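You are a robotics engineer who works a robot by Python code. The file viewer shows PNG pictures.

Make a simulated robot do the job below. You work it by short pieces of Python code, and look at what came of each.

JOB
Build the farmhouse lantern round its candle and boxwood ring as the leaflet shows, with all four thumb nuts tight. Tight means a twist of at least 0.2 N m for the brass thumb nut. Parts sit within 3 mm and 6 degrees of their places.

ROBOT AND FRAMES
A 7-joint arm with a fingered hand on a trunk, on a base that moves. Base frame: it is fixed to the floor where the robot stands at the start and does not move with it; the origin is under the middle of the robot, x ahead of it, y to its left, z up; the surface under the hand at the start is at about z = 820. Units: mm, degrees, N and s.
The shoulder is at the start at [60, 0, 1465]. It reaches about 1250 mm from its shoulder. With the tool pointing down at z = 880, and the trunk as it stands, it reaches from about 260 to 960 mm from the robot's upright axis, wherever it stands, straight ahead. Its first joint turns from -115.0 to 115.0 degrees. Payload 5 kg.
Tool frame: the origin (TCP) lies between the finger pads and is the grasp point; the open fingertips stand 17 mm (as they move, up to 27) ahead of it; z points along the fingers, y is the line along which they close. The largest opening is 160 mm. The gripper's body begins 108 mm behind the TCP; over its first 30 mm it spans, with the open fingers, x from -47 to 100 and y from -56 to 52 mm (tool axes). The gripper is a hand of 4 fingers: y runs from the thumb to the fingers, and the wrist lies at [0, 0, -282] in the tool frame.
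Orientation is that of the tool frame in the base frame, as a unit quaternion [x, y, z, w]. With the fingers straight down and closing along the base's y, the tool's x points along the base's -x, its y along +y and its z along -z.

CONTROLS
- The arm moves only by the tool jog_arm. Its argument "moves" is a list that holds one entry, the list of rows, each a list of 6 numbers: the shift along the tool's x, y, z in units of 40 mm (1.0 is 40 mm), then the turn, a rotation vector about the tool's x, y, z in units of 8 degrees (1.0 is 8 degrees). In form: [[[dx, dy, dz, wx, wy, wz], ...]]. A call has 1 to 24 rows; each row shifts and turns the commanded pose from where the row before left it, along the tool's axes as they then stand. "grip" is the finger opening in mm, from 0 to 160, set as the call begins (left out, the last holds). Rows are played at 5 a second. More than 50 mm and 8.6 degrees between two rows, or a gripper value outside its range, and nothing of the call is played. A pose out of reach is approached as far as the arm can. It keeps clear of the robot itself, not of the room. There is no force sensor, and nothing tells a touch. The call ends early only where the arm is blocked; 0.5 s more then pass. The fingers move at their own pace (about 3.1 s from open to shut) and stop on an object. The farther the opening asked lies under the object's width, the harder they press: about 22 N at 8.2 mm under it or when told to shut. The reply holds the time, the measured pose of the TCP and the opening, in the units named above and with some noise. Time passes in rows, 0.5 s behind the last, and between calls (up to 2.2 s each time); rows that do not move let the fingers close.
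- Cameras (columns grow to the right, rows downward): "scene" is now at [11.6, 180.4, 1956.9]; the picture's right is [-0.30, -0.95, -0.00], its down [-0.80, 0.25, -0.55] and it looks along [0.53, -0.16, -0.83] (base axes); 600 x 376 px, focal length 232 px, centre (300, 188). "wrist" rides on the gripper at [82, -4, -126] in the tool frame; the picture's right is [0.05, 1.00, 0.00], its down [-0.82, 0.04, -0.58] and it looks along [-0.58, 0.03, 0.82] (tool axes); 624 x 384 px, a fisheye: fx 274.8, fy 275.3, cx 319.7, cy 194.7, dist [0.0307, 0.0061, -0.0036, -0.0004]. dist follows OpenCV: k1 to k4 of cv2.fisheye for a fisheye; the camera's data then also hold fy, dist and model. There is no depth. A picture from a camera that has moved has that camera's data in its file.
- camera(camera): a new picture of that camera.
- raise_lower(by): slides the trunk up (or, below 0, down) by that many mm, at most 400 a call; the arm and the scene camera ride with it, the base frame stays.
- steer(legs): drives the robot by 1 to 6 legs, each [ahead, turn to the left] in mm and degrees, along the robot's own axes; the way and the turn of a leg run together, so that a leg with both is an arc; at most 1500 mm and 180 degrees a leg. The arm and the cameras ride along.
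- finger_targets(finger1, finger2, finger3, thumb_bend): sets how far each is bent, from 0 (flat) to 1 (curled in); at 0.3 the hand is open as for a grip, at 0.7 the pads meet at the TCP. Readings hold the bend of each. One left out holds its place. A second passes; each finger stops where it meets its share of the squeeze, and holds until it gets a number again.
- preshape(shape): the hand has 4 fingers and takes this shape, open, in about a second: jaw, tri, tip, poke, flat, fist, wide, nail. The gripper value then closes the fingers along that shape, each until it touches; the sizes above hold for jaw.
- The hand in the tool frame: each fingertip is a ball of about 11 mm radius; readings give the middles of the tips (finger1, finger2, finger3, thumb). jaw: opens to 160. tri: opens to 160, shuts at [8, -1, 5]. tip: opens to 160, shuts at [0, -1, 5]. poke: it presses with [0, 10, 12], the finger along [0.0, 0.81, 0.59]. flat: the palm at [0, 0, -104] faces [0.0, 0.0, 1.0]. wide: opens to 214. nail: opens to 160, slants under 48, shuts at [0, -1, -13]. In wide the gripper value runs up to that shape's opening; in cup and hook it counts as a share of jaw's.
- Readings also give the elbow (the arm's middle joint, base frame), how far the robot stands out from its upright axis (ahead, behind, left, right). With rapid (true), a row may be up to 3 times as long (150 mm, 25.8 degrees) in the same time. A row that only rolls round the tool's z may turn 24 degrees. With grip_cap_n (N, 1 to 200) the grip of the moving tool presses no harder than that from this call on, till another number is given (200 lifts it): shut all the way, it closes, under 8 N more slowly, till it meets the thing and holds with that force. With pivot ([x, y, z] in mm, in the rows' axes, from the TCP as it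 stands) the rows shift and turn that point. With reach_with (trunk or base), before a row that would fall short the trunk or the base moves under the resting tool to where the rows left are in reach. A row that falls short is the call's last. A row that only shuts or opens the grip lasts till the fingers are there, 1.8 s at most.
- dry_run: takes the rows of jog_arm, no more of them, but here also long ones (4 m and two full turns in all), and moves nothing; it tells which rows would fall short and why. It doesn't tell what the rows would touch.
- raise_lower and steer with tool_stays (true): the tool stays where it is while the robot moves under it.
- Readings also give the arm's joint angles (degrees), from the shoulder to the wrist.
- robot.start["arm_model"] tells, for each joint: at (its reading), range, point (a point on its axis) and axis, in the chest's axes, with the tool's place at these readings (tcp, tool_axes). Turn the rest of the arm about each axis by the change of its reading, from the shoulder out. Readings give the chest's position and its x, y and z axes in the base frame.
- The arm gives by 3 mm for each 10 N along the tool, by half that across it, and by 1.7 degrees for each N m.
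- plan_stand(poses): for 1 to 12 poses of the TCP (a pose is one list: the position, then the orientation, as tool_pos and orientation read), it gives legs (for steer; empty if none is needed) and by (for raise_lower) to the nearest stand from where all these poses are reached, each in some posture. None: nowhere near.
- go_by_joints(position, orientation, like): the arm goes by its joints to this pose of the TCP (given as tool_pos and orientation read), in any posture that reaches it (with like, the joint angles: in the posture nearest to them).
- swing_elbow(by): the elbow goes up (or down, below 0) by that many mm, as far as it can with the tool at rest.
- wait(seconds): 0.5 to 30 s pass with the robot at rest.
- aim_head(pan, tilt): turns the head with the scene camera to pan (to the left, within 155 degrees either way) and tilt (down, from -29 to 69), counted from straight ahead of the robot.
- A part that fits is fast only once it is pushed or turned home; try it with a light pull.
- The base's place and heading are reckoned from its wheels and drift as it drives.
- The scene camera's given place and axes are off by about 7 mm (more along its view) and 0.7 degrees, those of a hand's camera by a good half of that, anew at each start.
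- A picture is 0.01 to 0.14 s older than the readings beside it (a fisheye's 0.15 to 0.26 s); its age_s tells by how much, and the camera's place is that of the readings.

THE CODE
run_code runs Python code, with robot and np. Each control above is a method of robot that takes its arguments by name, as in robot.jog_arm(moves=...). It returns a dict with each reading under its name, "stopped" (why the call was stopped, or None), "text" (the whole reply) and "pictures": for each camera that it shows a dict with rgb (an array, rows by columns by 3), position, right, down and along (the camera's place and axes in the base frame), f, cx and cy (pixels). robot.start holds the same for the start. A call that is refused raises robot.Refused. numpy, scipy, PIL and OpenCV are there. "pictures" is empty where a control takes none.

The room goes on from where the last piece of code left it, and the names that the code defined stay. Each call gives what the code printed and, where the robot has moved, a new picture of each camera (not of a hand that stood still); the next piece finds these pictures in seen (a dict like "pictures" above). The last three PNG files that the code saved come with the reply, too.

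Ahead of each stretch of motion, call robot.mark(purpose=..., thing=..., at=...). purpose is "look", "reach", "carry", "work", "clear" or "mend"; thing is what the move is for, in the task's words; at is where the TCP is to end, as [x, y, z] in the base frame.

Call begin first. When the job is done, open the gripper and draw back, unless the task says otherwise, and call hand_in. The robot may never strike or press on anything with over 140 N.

Request:
begin()

```text
The code runs in /workdir/runs/start0.
clock: 0.0
tool_pos: [410.8, -620.7, 1064.0]
orientation: [0.0, 1.0, 0.0, 0.0]
gripper_width: 160.0
shape: jaw
bend: [0.3, 0.3, 0.3, 0.3]
fingertips: [[29.7, 89.6, 6.7], [0.5, 90.2, 7.8], [-29.6, 90.1, 6.9], [-0.1, -92.1, 4.0]]
joint angles: [72.6, 56.6, 17.1, 93.4, -26.0, 34.1, -131.0]
elbow: [204.7, -416.1, 1705.2]
trunk travel left (down, up): [-820.0, 170.0]
robot x, y, heading: [-0.1, 0.6, -0.1]
stands out: [479.0, 310.0, 350.0, 728.0]
chest position: [0.8, -1.1, 1464.9]
chest axes: [[1.0, 0.0, 0.0], [0.0, 1.0, 0.0002], [0.0, -0.0002, 1.0]]
head pan, tilt: [-17.3, 56.6]
at 0 s; pictures: scene, wrist
```

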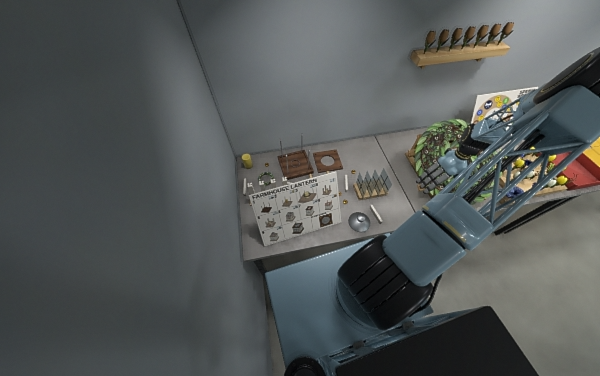

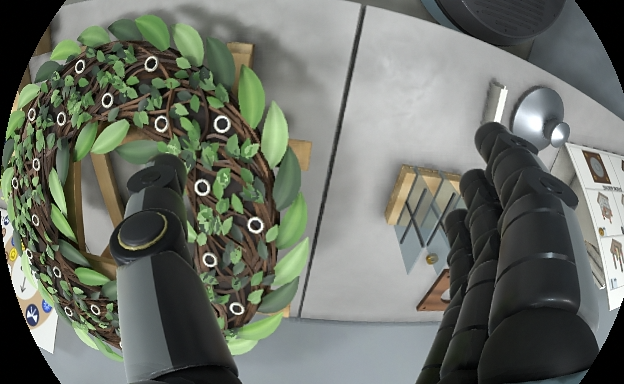

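```python
from PIL import Image
import cv2, json
print(robot.start.keys())
print(json.dumps(robot.start['arm_model'],default=str))
s=robot.start['pictures']['scene']
print({k:v for k,v in s.items() if k!='rgb'})
print({k:v for k,v in robot.start['pictures']['wrist'].items() if k!='rgb'})
def crop(p,x0,y0,x1,y1,k,name):
    im=Image.fromarray(p['rgb'][y0:y1,x0:x1]).resize((int((x1-x0)*k),int((y1-y0)*k)),Image.BICUBIC); im.save(name)
crop(s,230,125,430,265,7,'a.png')
```

```text
dict_keys(['stopped', 'text', 'clock', 'tool_pos', 'orientation', 'gripper_width', 'shape', 'bend', 'fingertips', 'joint angles', 'elbow', 'trunk travel left (down, up)', 'robot x, y, heading', 'stands out', 'chest position', 'chest axes', 'head pan, tilt', 'pictures', 'arm_model'])
{"at": [72.64, 56.56, 17.13, 93.36, -26.01, 34.07, -130.99], "range": [[-112.0, 112.0], [-18.0, 155.0], [-147.0, 147.0], [2.0, 147.0], [-164.0, 164.0], [-115.0, 115.0], [-172.0, 172.0]], "point": [[59.9, 0.3, -99.9], [59.9, 0.3, 0.1], [97.2, -118.9, 82.6], [203.1, -415.1, 240.8], [277.3, -504.7, 140.4], [409.9, -619.9, -119.1], [409.9, -619.9, -189.1]], "axis": [[0.0, -0.0002, -1.0], [0.9545, 0.2983, 0.0], [0.2489, -0.7963, 0.5513], [0.8637, 0.4401, 0.2457], [0.423, -0.3676, -0.8282], [0.6559, 0.7548, 0.0], [0.0002, -0.0002, -1.0]], "slides": [false, false, false, false, false, false, false], "tcp": [409.9, -620.0, -400.8], "tool_axes": [[-1.0, 0.0001, -0.0002], [0.0001, 1.0, -0.0002], [0.0002, -0.0002, -1.0]]}
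{'position': array([  11.6,  180.4, 1956.9]), 'right': array([-2.977e-01, -9.547e-01, -2.000e-04]), 'down': array([-0.7969,  0.2486, -0.5505]), 'along': array([ 0.5256, -0.1637, -0.8348]), 'f': 232.0, 'cx': 300.0, 'cy': 188.0, 'age_s': 0.028}
{'position': array([ 329.2, -625.1, 1190.2]), 'right': array([-5.020e-02,  9.988e-01, -2.000e-04]), 'down': array([0.8167, 0.0412, 0.5755]), 'along': array([ 0.5749,  0.0287, -0.8177]), 'f': 274.8, 'cx': 319.7, 'cy': 194.7, 'fy': 275.3, 'dist': array([ 0.0307,  0.0061, -0.0036, -0.0004]), 'model': 'fisheye', 'age_s': 0.189}
at 0 s; pictures: a.png
```

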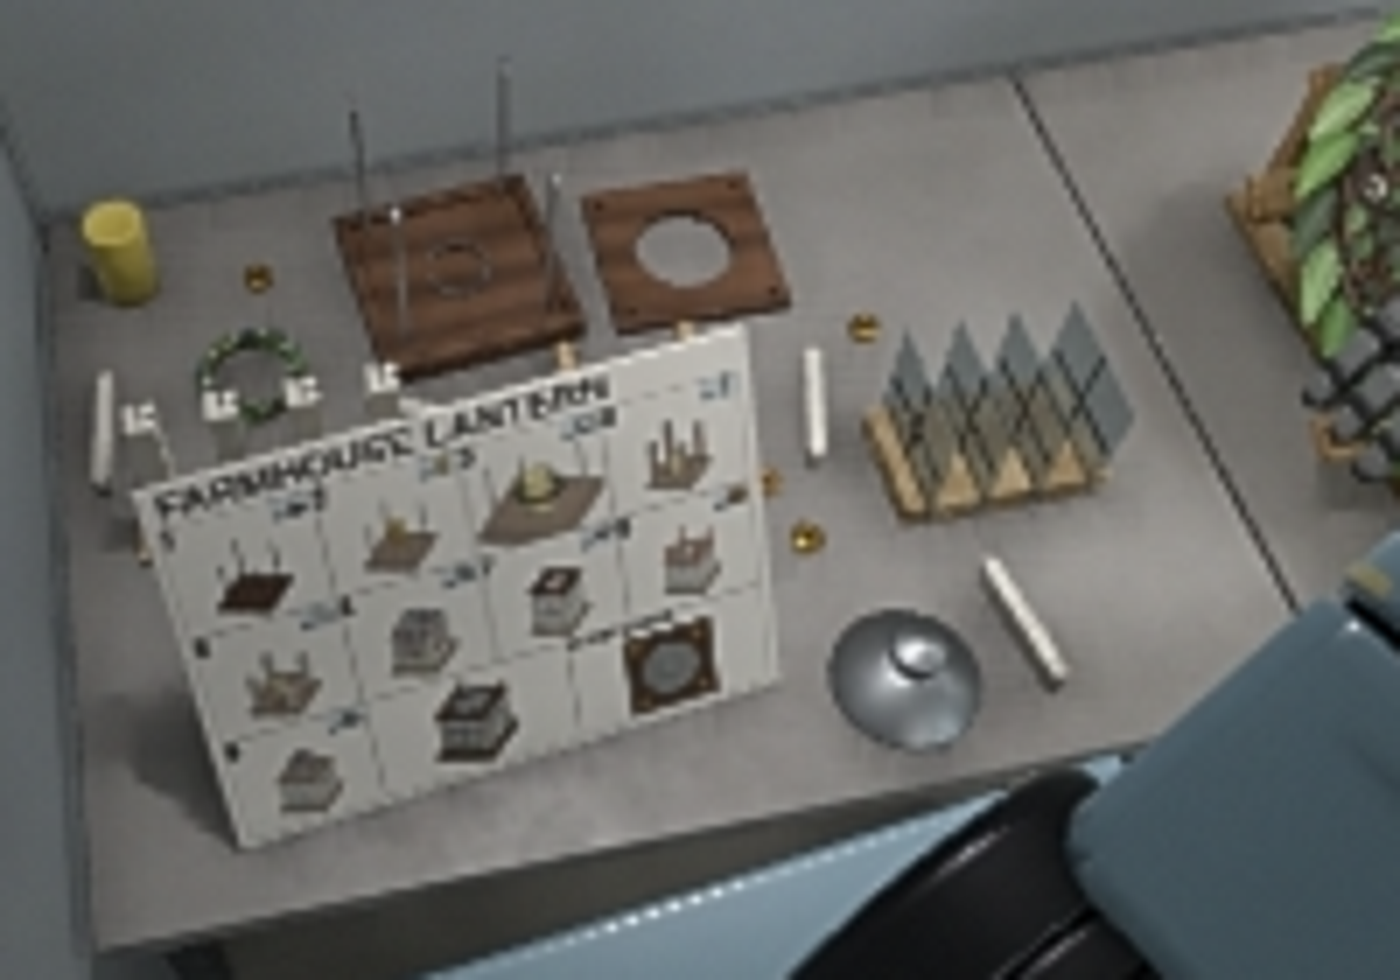

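```python
from scipy.spatial.transform import Rotation as Rot
np.set_printoptions(precision=1,suppress=True,linewidth=150)
def ray(p,u,v):
    R=np.array([p['right'],p['down'],p['along']]).T
    if p.get('model')=='fisheye':
        K=np.array([[p['f'],0,p['cx']],[0,p['fy'],p['cy']],[0,0,1]])
        x=(u-p['cx'])/p['f'];y=(v-p['cy'])/p['fy'];td=np.hypot(x,y);t=td;k=p['dist']
        for _ in range(20): t=td/(1+k[0]*t**2+k[1]*t**4+k[2]*t**6+k[3]*t**8)
        d=np.array([np.sin(t)*x/max(td,1e-9),np.sin(t)*y/max(td,1e-9),np.cos(t)])
    else: d=np.array([(u-p['cx'])/p['f'],(v-p['cy'])/p['f'],1])
    d=R@d; return d/np.linalg.norm(d)
def onz(p,u,v,z=820):
    d=ray(p,u,v);o=np.array(p['position']);return o+d*(z-o[2])/d[2]
def proj(p,X):
    X=np.atleast_2d(np.array(X,float));R=np.array([p['right'],p['down'],p['along']])
    c=(X-np.array(p['position']))@R.T
    if p.get('model')=='fisheye':
        r=np.hypot(c[:,0],c[:,1]);t=np.arctan2(r,c[:,2]);k=p['dist']
        td=t*(1+k[0]*t**2+k[1]*t**4+k[2]*t**6+k[3]*t**8)
        return np.c_[p['cx']+p['f']*td*c[:,0]/np.maximum(r,1e-9),p['cy']+p['fy']*td*c[:,1]/np.maximum(r,1e-9)]
    return np.c_[p['cx']+p['f']*c[:,0]/c[:,2],p['cy']+p['f']*c[:,1]/c[:,2]]
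def A(x,y): return (230+(x+.5)/7-.5,125+(y+.5)/7-.5)
for n,(x,y,z) in dict(candle=(130,285,820),nut1=(258,278,825),nut2=(863,328,825),nut3=(806,538,825),nut4=(768,482,825),ring=(255,375,825),b1=(333,220,835),b2=(523,175,835),b3=(585,325,835),b4=(392,372,835),t1=(582,198,828),t2=(747,173,828),t3=(792,300,828),t4=(618,330,828),cap=(905,680,825),leafBL=(240,850,820),leafBR=(778,682,820),rackL=(905,520,820),rackR=(1110,485,820),rackBL=(868,425,830),p1a=(812,350,830),p1b=(818,455,830),p2a=(990,562,830),p2b=(1058,678,830),p3a=(105,372,830),p3b=(100,485,830),tabFL=(88,950,820),tabBL=(48,225,820),tabBR=(1015,72,820),tabFR=(1295,610,820)).items():
    print(n,onz(s,*A(x,y),z))
ims=[robot.camera(camera='scene')['pictures']['scene']['rgb'].astype(float) for i in range(8)]
s2=dict(s);s2['rgb']=np.mean(ims,0).astype(np.uint8)
crop(s2,235,130,405,255,8,'a.png')
crop(robot.start['pictures']['wrist'],374,60,624,330,4,'b.png')
```

```text
candle [987.3 217.3 820. ]
nut1 [956.9 106.3 825. ]
nut2 [ 743.9 -387.3  825. ]
nut3 [ 562.9 -254.9  825. ]
nut4 [ 621.2 -246.3  825. ]
ring [852.9 132.5 825. ]
b1 [994.5  26.7 835. ]
b2 [ 995.4 -155.3  835. ]
b3 [ 812.5 -152.9  835. ]
b4 [813.8  20.7 835. ]
t1 [ 958.1 -200.7  828. ]
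t2 [ 941.5 -358.2  828. ]
t3 [ 789.2 -338.8  828. ]
t4 [ 803.7 -180.6  828. ]
cap [ 425.2 -277.1  825. ]
leafBL [447.4 235.6 820. ]
leafBR [ 454.4 -185.7  820. ]
rackL [ 556.9 -340.4  820. ]
rackR [ 537.2 -516.3  820. ]
rackBL [ 645.8 -346.1  830. ]
p1a [ 731.9 -332.7  830. ]
p1b [ 630.6 -294.1  830. ]
p2a [ 496.7 -383.5  830. ]
p2b [ 390.3 -386.7  830. ]
p3a [890.6 254.6 830. ]
p3b [778.5 278.1 830. ]
tabFL [408.8 352.  820. ]
tabBL [1079.9  276.6  820. ]
tabBR [ 994.  -665.8  820. ]
tabFR [ 390.7 -597.5  820. ]
at 0 s; pictures: a.png, b.png
```

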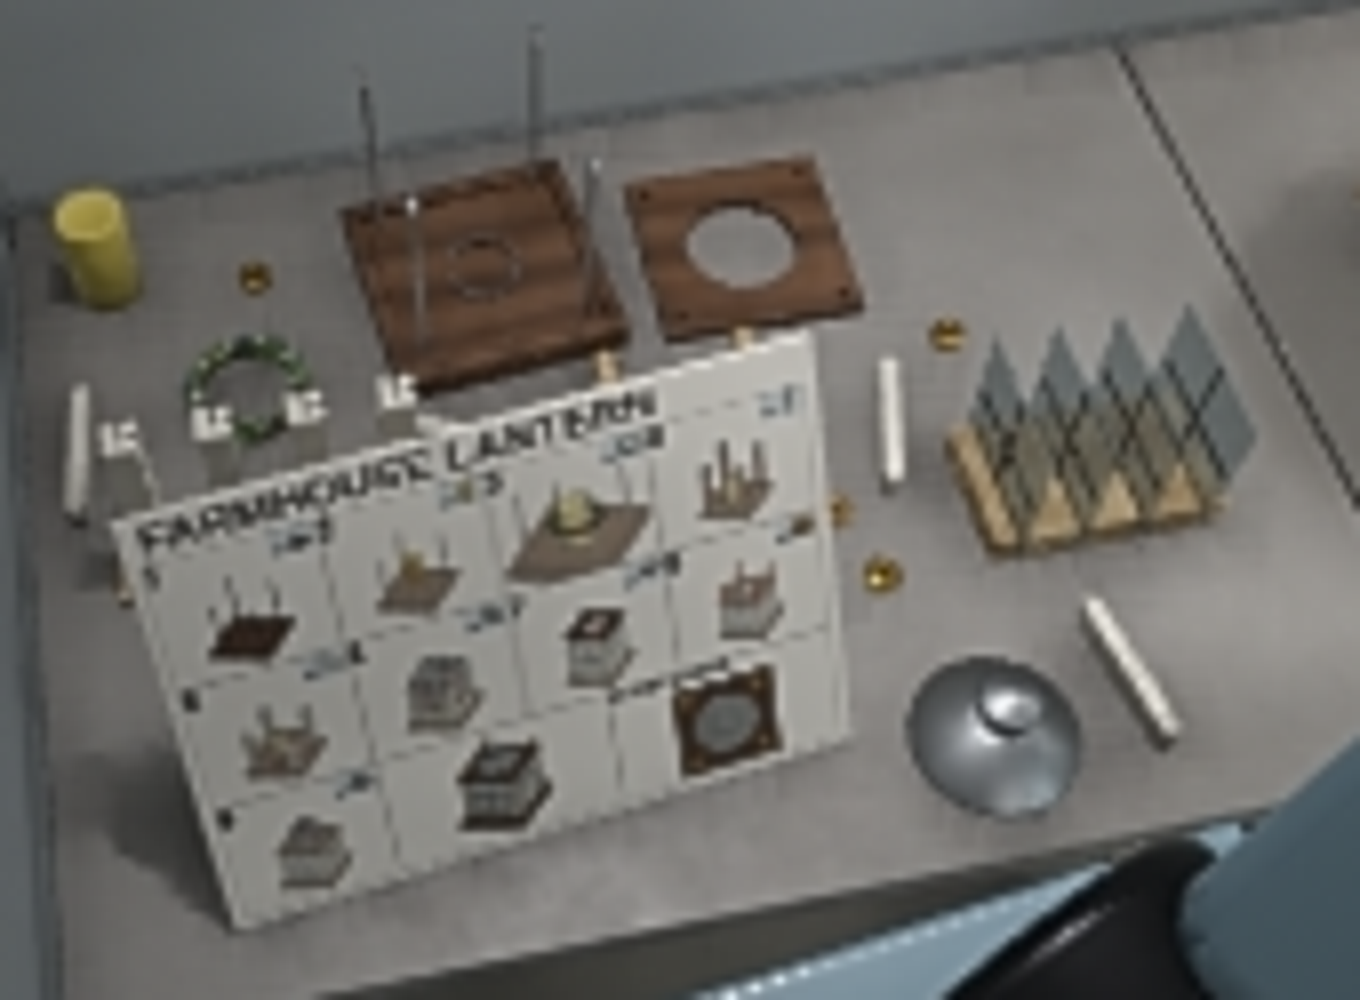

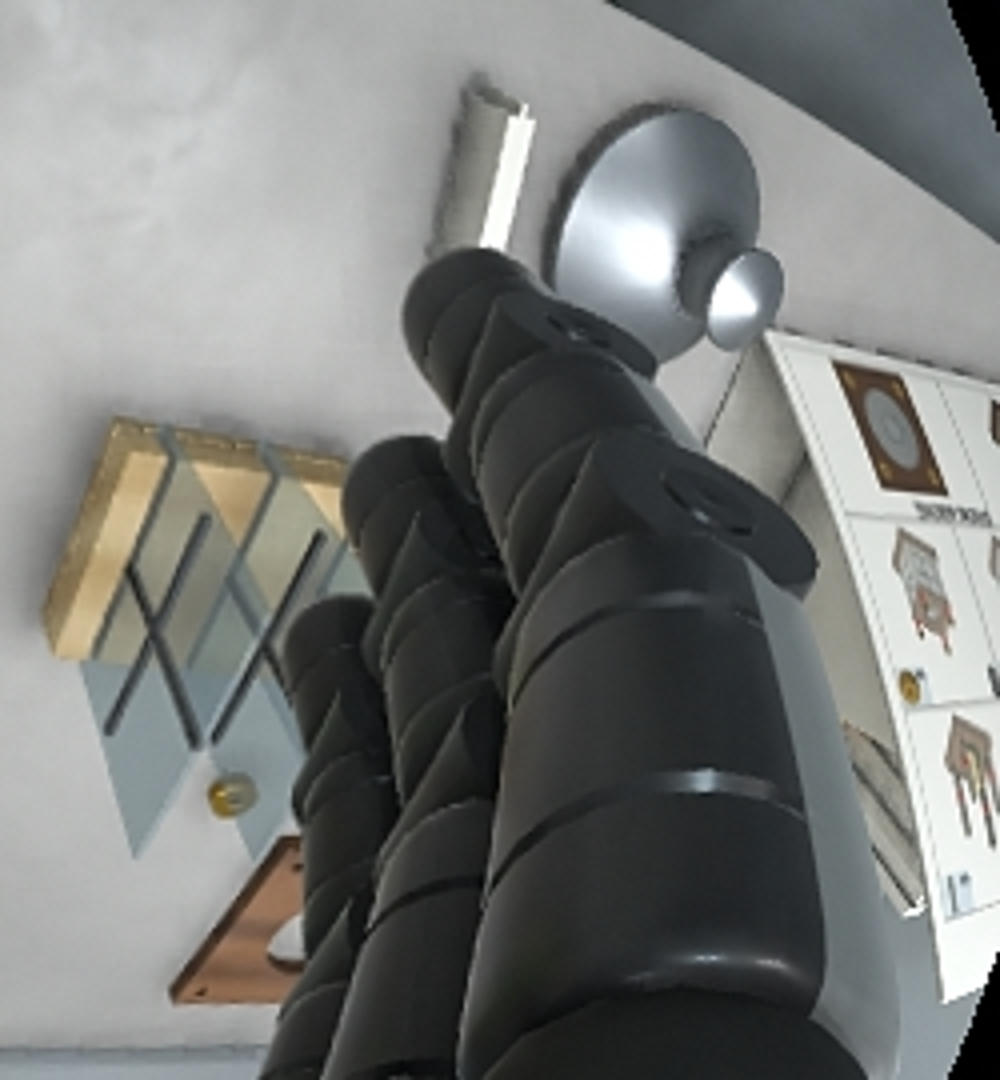

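```python
from scipy.optimize import least_squares
def B(x,y): return (235+(x+.5)/8-.5,130+(y+.5)/8-.5)
BL=onz(s,*B(238,932),822);BR=onz(s,*B(850,742),822);print(BL,BR,np.linalg.norm(BL-BR))
def f(q):
    return np.r_[proj(s,BL+q)[0]-B(112,522),proj(s,BR+q)[0]-B(812,332)]
r=least_squares(f,[150,0,250]);print(r.x,np.linalg.norm(r.x),r.fun)
LF=dict(BL=BL,BR=BR,up=r.x)
for z in (900,950,1000):
  print(z,[onz(s,*B(*q),z) for q in [(118,437),(210,420),(305,405),(395,392)]])
for z in (950,970,990):
  print(z,[onz(s,*B(*q),z) for q in [(362,85),(537,35),(597,163),(412,203)]])
print([onz(s,*B(*q),835) for q in [(378,225),(535,180),(590,305),(422,348)]])
print(robot.plan_stand(poses=[[987,217,880,0,1,0,0],[905,-65,880,0,1,0,0],[425,-277,880,0,1,0,0],[440,-385,840,0,1,0,0],[905,-65,1150,0,1,0,0]]))
```

```text
[445.6 233.3 822. ] [ 451.8 -184.8  822. ] 418.2404657519851
[147.9   3.6 264.3] 302.93605448412916 [-0.  -0.1  0.   0.1]
900 [array([784.4, 232.6, 900. ]), array([779.5, 169.1, 900. ]), array([772.3, 103.1, 900. ]), array([764.4,  40.3, 900. ])]
950 [array([747.8, 230.2, 950. ]), array([743.2, 169.6, 950. ]), array([736.3, 106.8, 950. ]), array([728.8,  46.9, 950. ])]
1000 [array([ 711.3,  227.7, 1000. ]), array([ 706.9,  170.1, 1000. ]), array([ 700.3,  110.4, 1000. ]), array([ 693.2,   53.5, 1000. ])]
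950 [array([1010.7,   -3.7,  950. ]), array([1022.2, -145.4,  950. ]), array([ 883.3, -147.3,  950. ]), array([886.3,  -8.3, 950. ])]
970 [array([990.8,  -0. , 970. ]), array([1002.2, -138.9,  970. ]), array([ 866. , -140.8,  970. ]), array([868.9,  -4.6, 970. ])]
990 [array([971. ,   3.6, 990. ]), array([ 982.1, -132.4,  990. ]), array([ 848.7, -134.3,  990. ]), array([851.6,  -0.8, 990. ])]
[array([972.,   2., 835.]), array([ 980.3, -131.1,  835. ]), array([ 845.5, -132.9,  835. ]), array([844.2,   1.5, 835. ])]
{'stopped': None, 'text': 'legs: [[225.0, 0.0]]\nby: -100.0', 'legs': [[225.0, 0.0]], 'by': -100.0, 'pictures': {}}
at 0 s; pictures: scene, wrist
```

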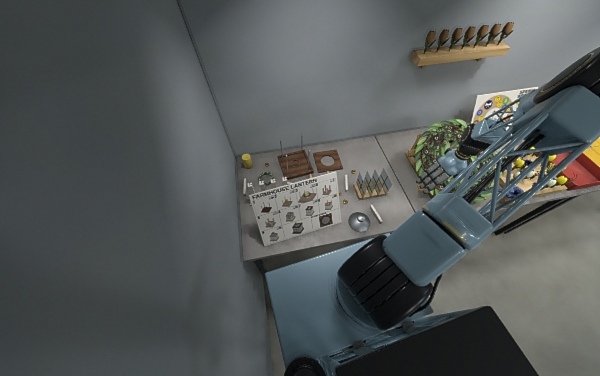

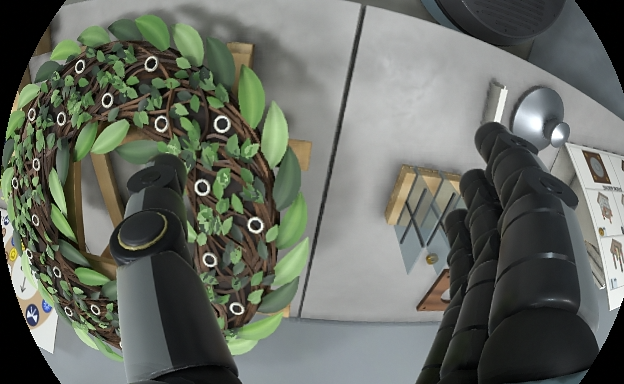

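```python
import pickle,os
from scipy.spatial.transform import Slerp
am=robot.start['arm_model']
def fk(q,chest=np.zeros(3),cax=np.eye(3)):
    Rm=np.eye(3);t=np.zeros(3);pts=[]
    for i in range(7):
        a=np.array(am['axis'][i]);a=a/np.linalg.norm(a);p=np.array(am['point'][i])
        pts.append(Rm@p+t)
        Ri=Rot.from_rotvec(a*np.radians(q[i]-am['at'][i])).as_matrix()
        t=t+Rm@(p-Ri@p);Rm=Rm@Ri
    C=np.array(cax).T
    return C@(Rm@np.array(am['tcp'])+t)+chest, C@Rm@np.array(am['tool_axes']).T, [C@p+chest for p in pts]
R0=Rot.from_quat([0,1,0,0])
def Rz(a): return Rot.from_euler('z',a,degrees=True)
def Ry(a): return Rot.from_euler('y',a,degrees=True)
def Rx(a): return Rot.from_euler('x',a,degrees=True)
def down(yaw): return Rz(yaw)*R0
ST=dict(p=np.array([409.9+.8,-620.0-1.1,1064.1]),R=R0,last=robot.start)
def mkrows(wps,step=40,astep=8,ease=True,p0=None,Rs=None):
    p=(ST['p'] if p0 is None else p0).copy();R=ST['R'] if Rs is None else Rs
    P=[p];Rr=[R];T=[0]
    for q,Q in wps:
        q=np.array(q,float);Q=Rr[-1] if Q is None else Q
        d=max(np.linalg.norm(q-P[-1])/step,np.degrees((Rr[-1].inv()*Q).magnitude())/astep,1e-6)
        P.append(q);Rr.append(Q);T.append(T[-1]+d)
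    T=np.array(T);P=np.array(P);sl=Slerp(T,Rot.concatenate(Rr))
    n=int(np.ceil(T[-1]-1e-6));n=max(n,1)
    if ease and n>=3:
        w=np.r_[.5,np.ones(n-1),.5] if n<6 else np.r_[.4,.8,np.ones(n-2),.7,.3]
    else: w=np.ones(n)
    ts=np.cumsum(w)/w.sum()*T[-1];ts[-1]=T[-1]
    rows=[];poses=[]
    for t in ts:
        q=np.array([np.interp(t,T,P[:,i]) for i in range(3)]);Q=sl(t)
        rows.append([float(x) for x in np.r_[R.inv().apply(q-p)/40,(R.inv()*Q).as_rotvec(degrees=True)/8]]);p,R=q,Q;poses.append((p,R))
    return rows,poses
def rep(r):
    ST['last']=r
    e=np.array(r['tool_pos'])-ST['p'];er=(Rot.from_quat(r['orientation'])*ST['R'].inv()).as_rotvec(degrees=True)
    print('t',r['clock'],'pos',r['tool_pos'],'err',e,'rot err',er,'w',r['gripper_width'],'q',r['joint angles'],'stop',r['stopped'])
def go(wps,grip=None,step=40,astep=8,ease=True,hold=0,**kw):
    rows,poses=mkrows(wps,step,astep,ease)
    rows+= [[0.]*6]*hold;poses+=[poses[-1]]*hold
    for i in range(0,len(rows),24):
        a=dict(moves=[rows[i:i+24]],**kw)
        if grip is not None and i==0:a['grip']=grip
        r=robot.jog_arm(**a)
        ST['p'],ST['R']=poses[min(i+24,len(rows))-1]
        if r['stopped']:
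            print('STOPPED',r['text']);break
    rep(r);return r
def dry(wps,**kw):
    rows,poses=mkrows(wps,step=kw.get('step',150),astep=kw.get('astep',30),ease=False)
    print(robot.dry_run(moves=[rows])['text'])
PIC={}
def snap(name,n=3,cam='wrist'):
    rs=[robot.camera(camera=cam) for i in range(n)]
    ps=[r['pictures'][cam] for r in rs];p=dict(ps[-1])
    p['rgb']=np.clip(np.mean([x['rgb'].astype(float) for x in ps],0)+.5,0,255).astype(np.uint8)
    for k in('position','right','down','along'):p[k]=np.mean([x[k] for x in ps],0)
    if 'tool_pos' in rs[0]:
        p['tp']=np.mean([r['tool_pos'] for r in rs],0);p['tR']=Rot.from_quat([r['orientation'] for r in rs]).mean()
    p['cp']=ST['p'].copy();p['cR']=ST['R'];p['keys']=list(rs[0].keys())
    PIC[name]=p;return p
def rect(p,o,ex,ey,W,H,k,name=None):
    # picture of the plane o+ex*u+ey*v, k px per mm
    u,v=np.meshgrid((np.arange(int(W*k))+.5)/k,(np.arange(int(H*k))+.5)/k)
    X=np.array(o,float)+u.reshape(-1,1)*np.array(ex,float)+v.reshape(-1,1)*np.array(ey,float)
    uv=proj(p,X).astype(np.float32)
    im=cv2.remap(p['rgb'],uv[:,0].reshape(u.shape),uv[:,1].reshape(u.shape),cv2.INTER_CUBIC)
    if name:Image.fromarray(im).save(name)
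    return im
def leaf(p,name,k=3.5):
    ex=(LF['BR']-LF['BL']);ex/=np.linalg.norm(ex);ey=-LF['up']/np.linalg.norm(LF['up'])
    return rect(p,LF['BL']+LF['up']-10*ex-10*ey,ex,ey,440,320,k,name)
Rv=Ry(-12)*R0
print(Rv.apply([0,0,1]))
dry([([430,-300,1070],Rv),([440,-70,1040],Rv),([440,130,1040],Rv)])
robot.mark(purpose='look',thing='leaflet',at=[440,-70,1040])
r=go([([425,-330,1075],Ry(-6)*R0),([440,-70,1040],Rv)])
p=snap('l1');print(p['keys']);leaf(p,'a.png')
```

```text
[ 0.2  0.  -1. ]
would fall short: row 5, 6 (row 5: joint 4 at its end (1 is at the shoulder); short by 64.0 mm and 0.0 degrees; another posture of the arm reaches the last pose; with reach_with the robot looks for a place from which the rows are in reach)
fingertips at the last pose, as now bent (base frame): [[411.0, 221.0, 1027.0], [441.0, 221.0, 1033.0], [470.0, 221.0, 1040.0], [440.0, 39.0, 1036.0]]
t 3.7 pos [438.8, -67.8, 1038.5] err [-1.2  2.2 -1.5] rot err [ 0.   0.3 -0.2] w 160.0 q [14.5, 47.2, 2.7, 146.5, -1.2, -25.1, -101.5] stop None
['stopped', 'text', 'taken', 'pictures']
at 4 s; pictures: scene, wrist, a.png
```

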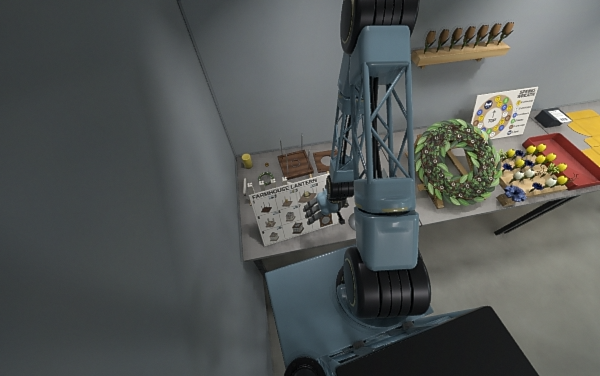

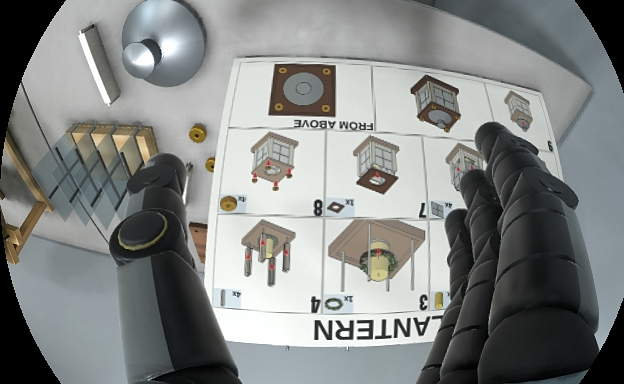

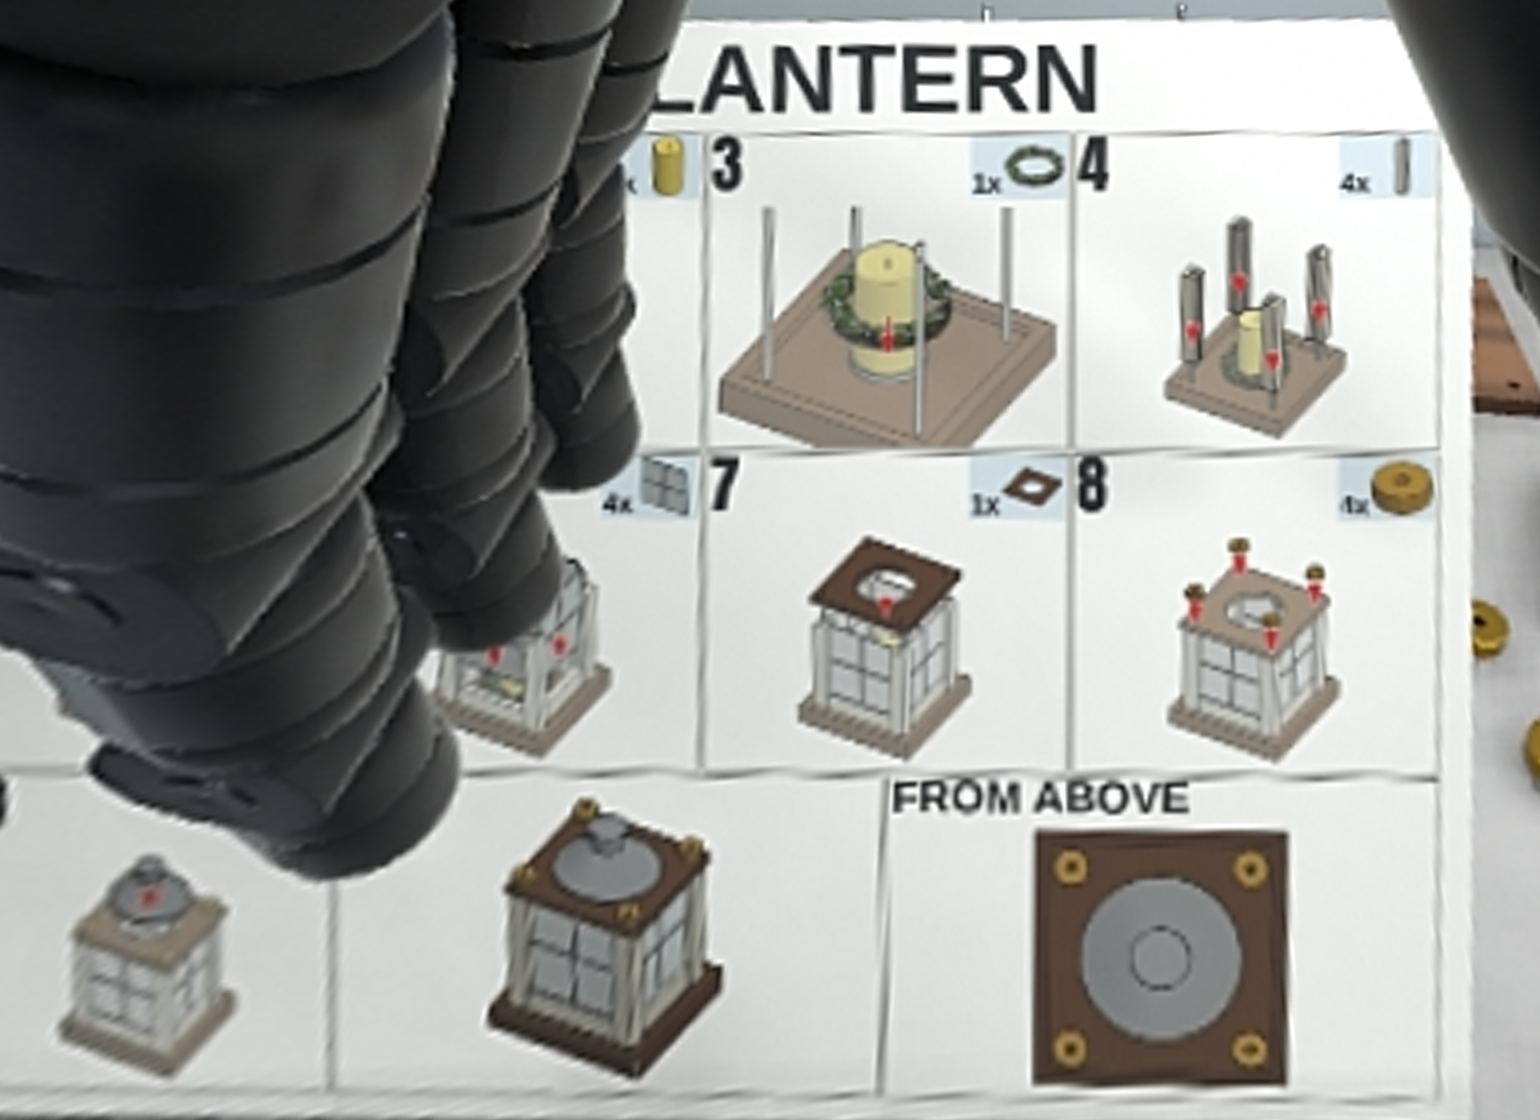

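```python
p=snap('l1',8)
def leafz(p,u0,v0,W,H,k,name):
    ex=(LF['BR']-LF['BL']);ex/=np.linalg.norm(ex);ey=-LF['up']/np.linalg.norm(LF['up'])
    return rect(p,LF['BL']+LF['up']+u0*ex+v0*ey,ex,ey,W,H,k,name)
leafz(p,185,20,225,200,7,'a.png')
crop(p,30,0,250,240,5,'b.png')
for pos,Rr in [([470,130,1070],Ry(-5)*R0),([460,130,1050],Ry(-5)*R0),([450,120,1040],R0)]:
    dry([(pos,Rr)],step=40,astep=8)
print(robot.camera(camera='wrist')['text'])
```

```text
every row is in reach
fingertips at the last pose, as now bent (base frame): [[440.0, 221.0, 1061.0], [470.0, 221.0, 1064.0], [500.0, 221.0, 1067.0], [470.0, 39.0, 1066.0]]
every row is in reach
fingertips at the last pose, as now bent (base frame): [[430.0, 221.0, 1041.0], [460.0, 221.0, 1044.0], [490.0, 221.0, 1047.0], [460.0, 39.0, 1046.0]]
every row is in reach
fingertips at the last pose, as now bent (base frame): [[419.0, 211.0, 1034.0], [449.0, 211.0, 1034.0], [479.0, 211.0, 1034.0], [449.0, 29.0, 1036.0]]
taken
at 4 s; pictures: scene, wrist, a.png, b.png
```

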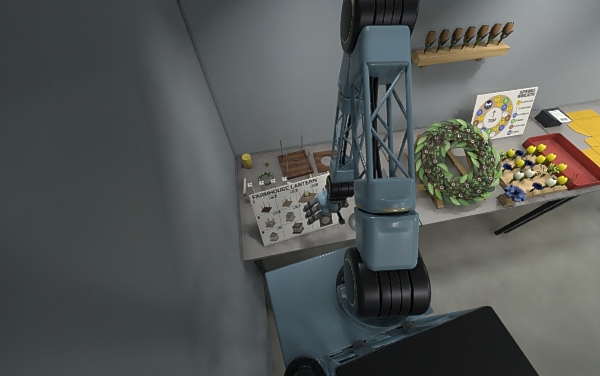

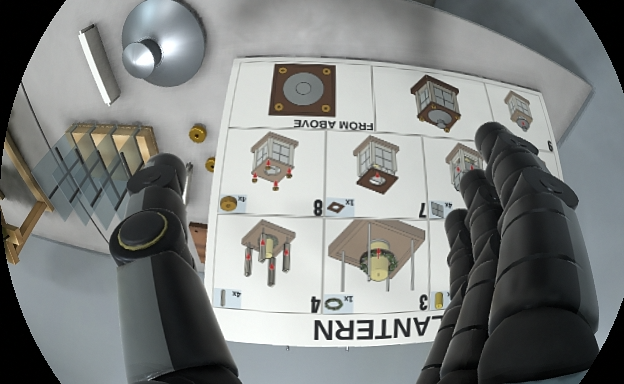

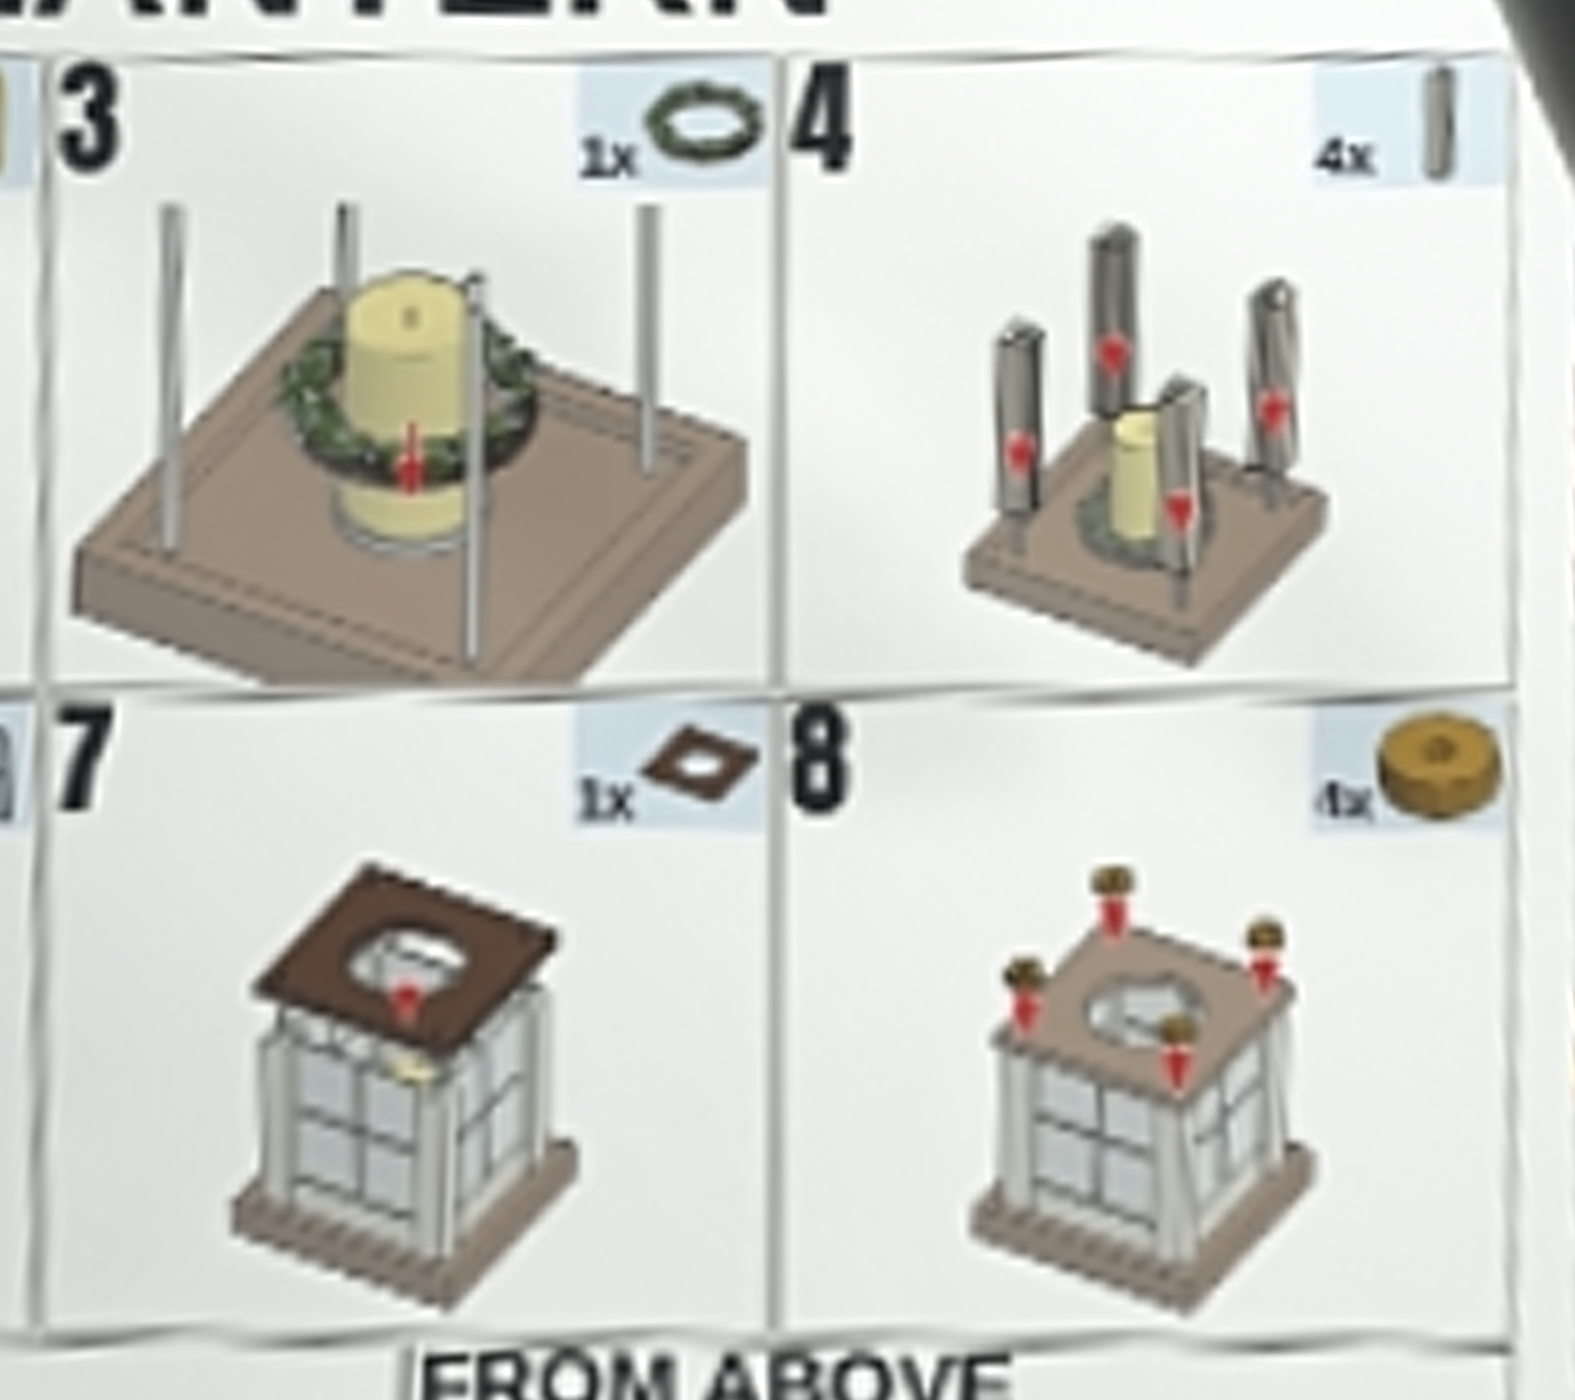

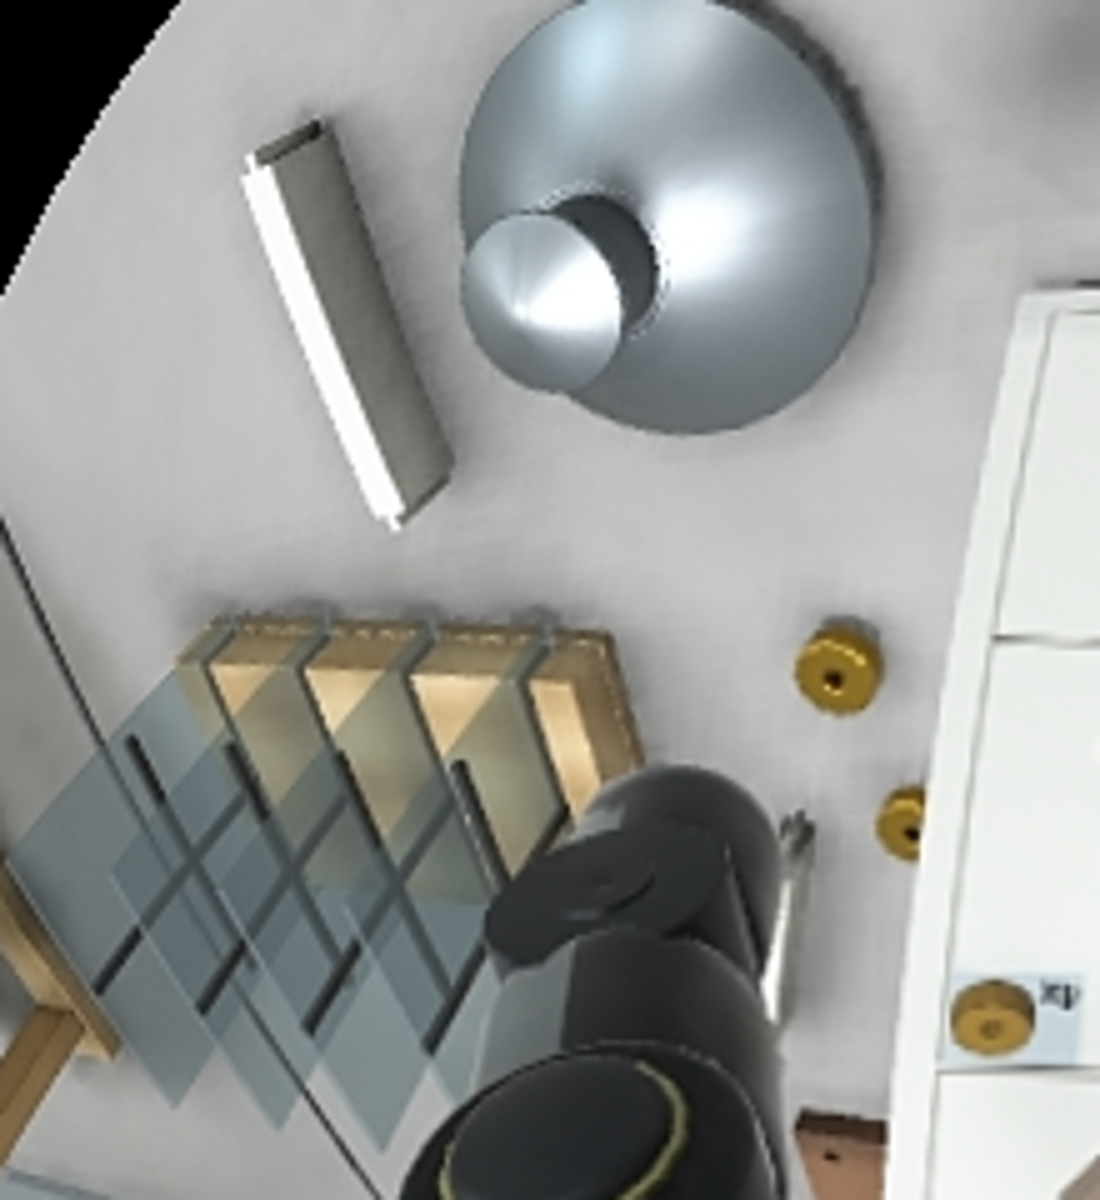

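```python
robot.mark(purpose='look',thing='leaflet',at=[460,130,1050])
r=go([([460,130,1050],Ry(-5)*R0)])
p=snap('l2',8)
leafz(p,0,20,215,270,5.5,'a.png')
```

```text
t 5.8 pos [460.0, 132.0, 1049.8] err [ 0.   2.  -0.2] rot err [ 0.  -0.2  0. ] w 160.0 q [-17.3, 44.3, 2.3, 138.9, 22.0, -8.7, -93.1] stop None
at 6 s; pictures: scene, wrist, a.png
```

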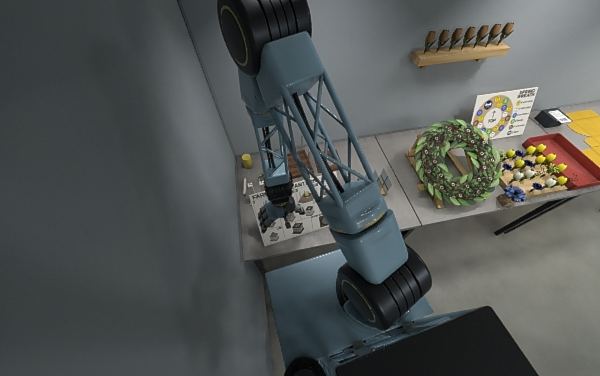

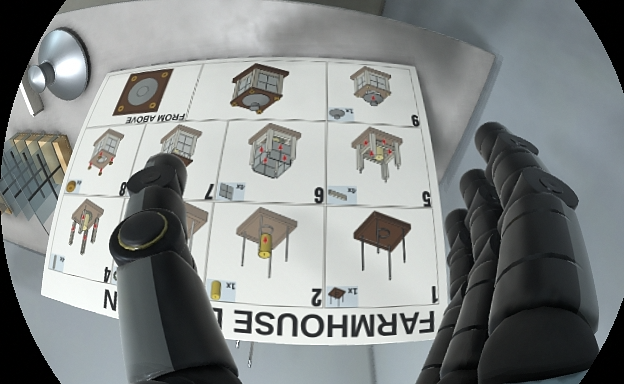

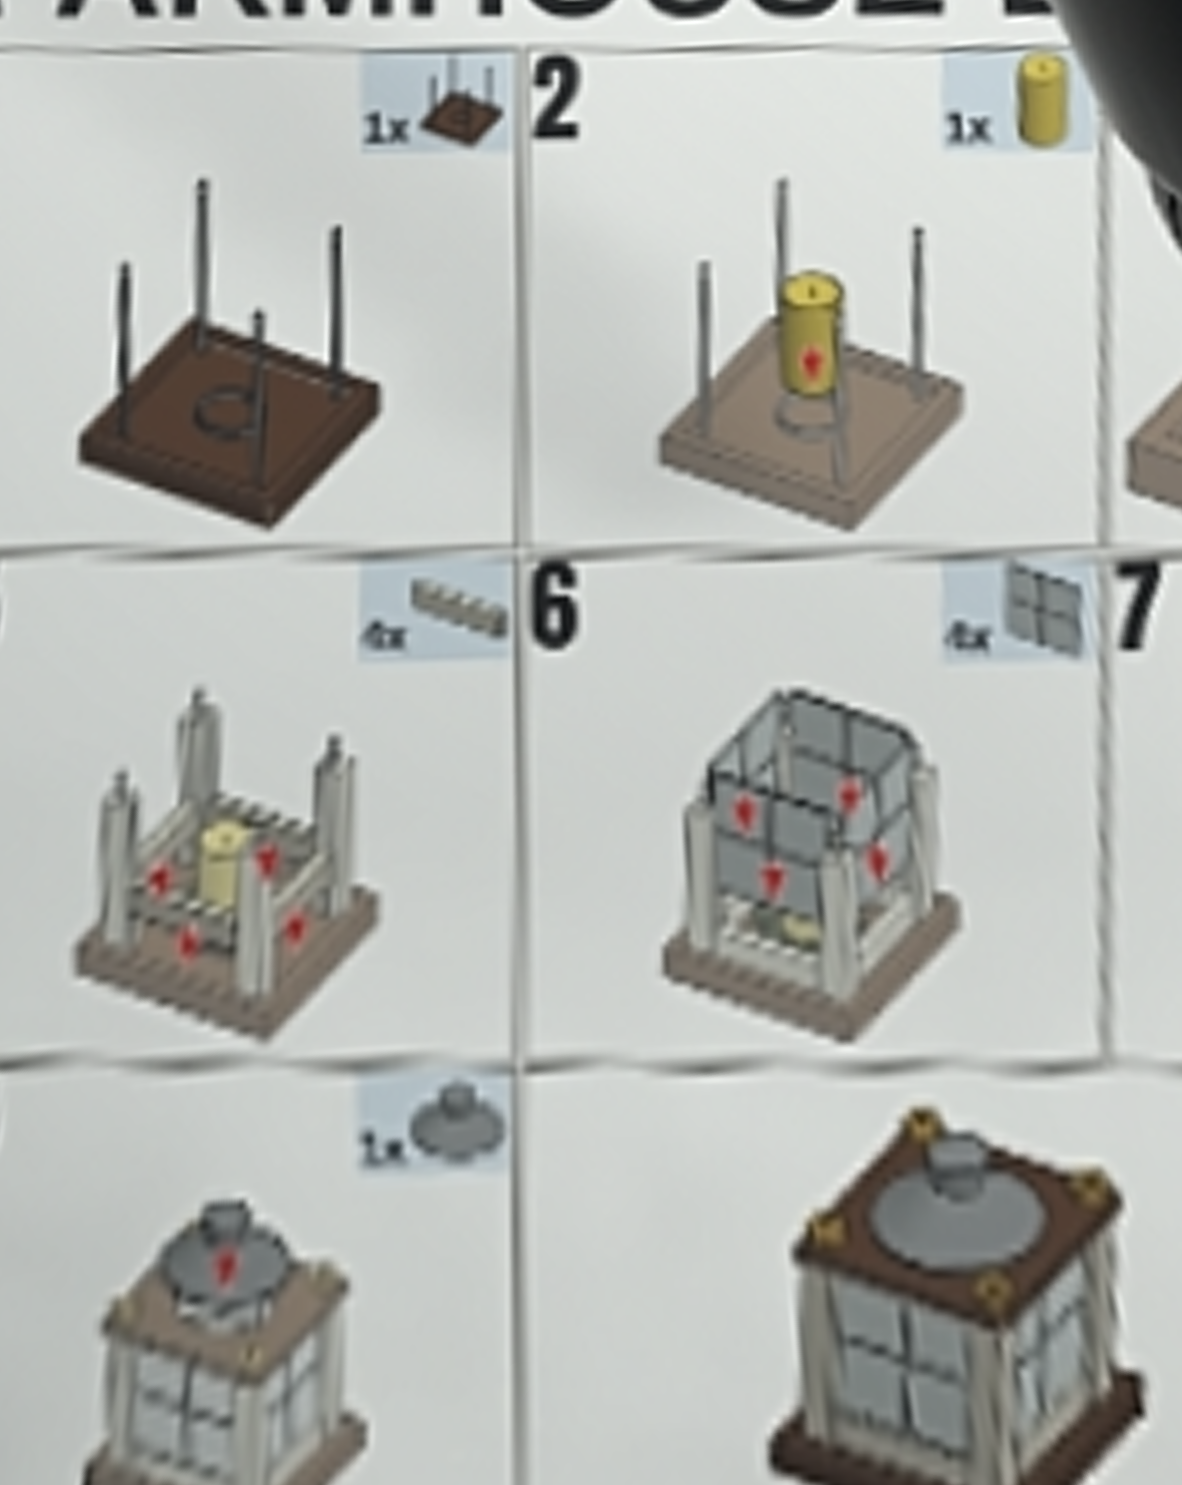

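```python
print(ST['last']['text'])
sp=snap('s1',6,'scene')
crop(s,230,220,400,376,7,'a.png')
for z in (200,300,400,500):
    print(z,onz(s,265,272,z),onz(s,370,238,z),onz(s,283,358,z))
for P in ([[987,217,880,0,1,0,0]],[[987,217,880,0,1,0,0],[425,-277,880,0,1,0,0]],[[987,217,900,0,1,0,0],[905,-65,1150,0,1,0,0]],[[975,0,1200,0,1,0,0],[960,106,830,0,1,0,0],[440,-385,840,0,1,0,0]]):
    print(robot.plan_stand(poses=P)['text'])
```

```text
clock: 5.8
tool_pos: [460.0, 132.0, 1049.8]
orientation: [0.0, 0.999, 0.0, 0.045]
gripper_width: 160.0
shape: jaw
bend: [0.3, 0.3, 0.3, 0.3]
fingertips: [[30.4, 90.6, 6.1], [-0.3, 89.9, 5.4], [-30.6, 90.3, 6.5], [-0.1, -92.1, 4.0]]
joint angles: [-17.3, 44.3, 2.3, 138.9, 22.0, -8.7, -93.1]
elbow: [420.9, 113.7, 1793.7]
joints allow a turn about the tool's z of: [340.0, -190.0]
trunk travel left (down, up): [-820.0, 170.0]
robot x, y, heading: [-0.1, 0.6, -0.1]
stands out: [523.0, 310.0, 350.0, 350.0]
chest position: [0.2, 0.6, 1464.6]
chest axes: [[1.0, 0.0, 0.0], [0.0, 1.0, -0.0001], [0.0, 0.0001, 1.0]]
head pan, tilt: [-17.3, 56.6]
200 [490.7 299.9 200. ] [ 498.1 -553.3  200. ] [-40.2 305.9 200. ]
300 [463.4 293.1 300. ] [ 470.4 -511.5  300. ] [-37.3 298.7 300. ]
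400 [436.1 286.3 400. ] [ 442.7 -469.8  400. ] [-34.3 291.6 400. ]
500 [408.9 279.5 500. ] [ 415. -428.  500.] [-31.4 284.4 500. ]
legs: [[225.0, 0.0]]
by: -100.0
legs: [[225.0, 0.0]]
by: -100.0
legs: [[225.0, 0.0]]
by: -100.0
legs: [[225.0, 0.0]]
by: 0.0
at 6 s; pictures: scene, wrist, a.png
```

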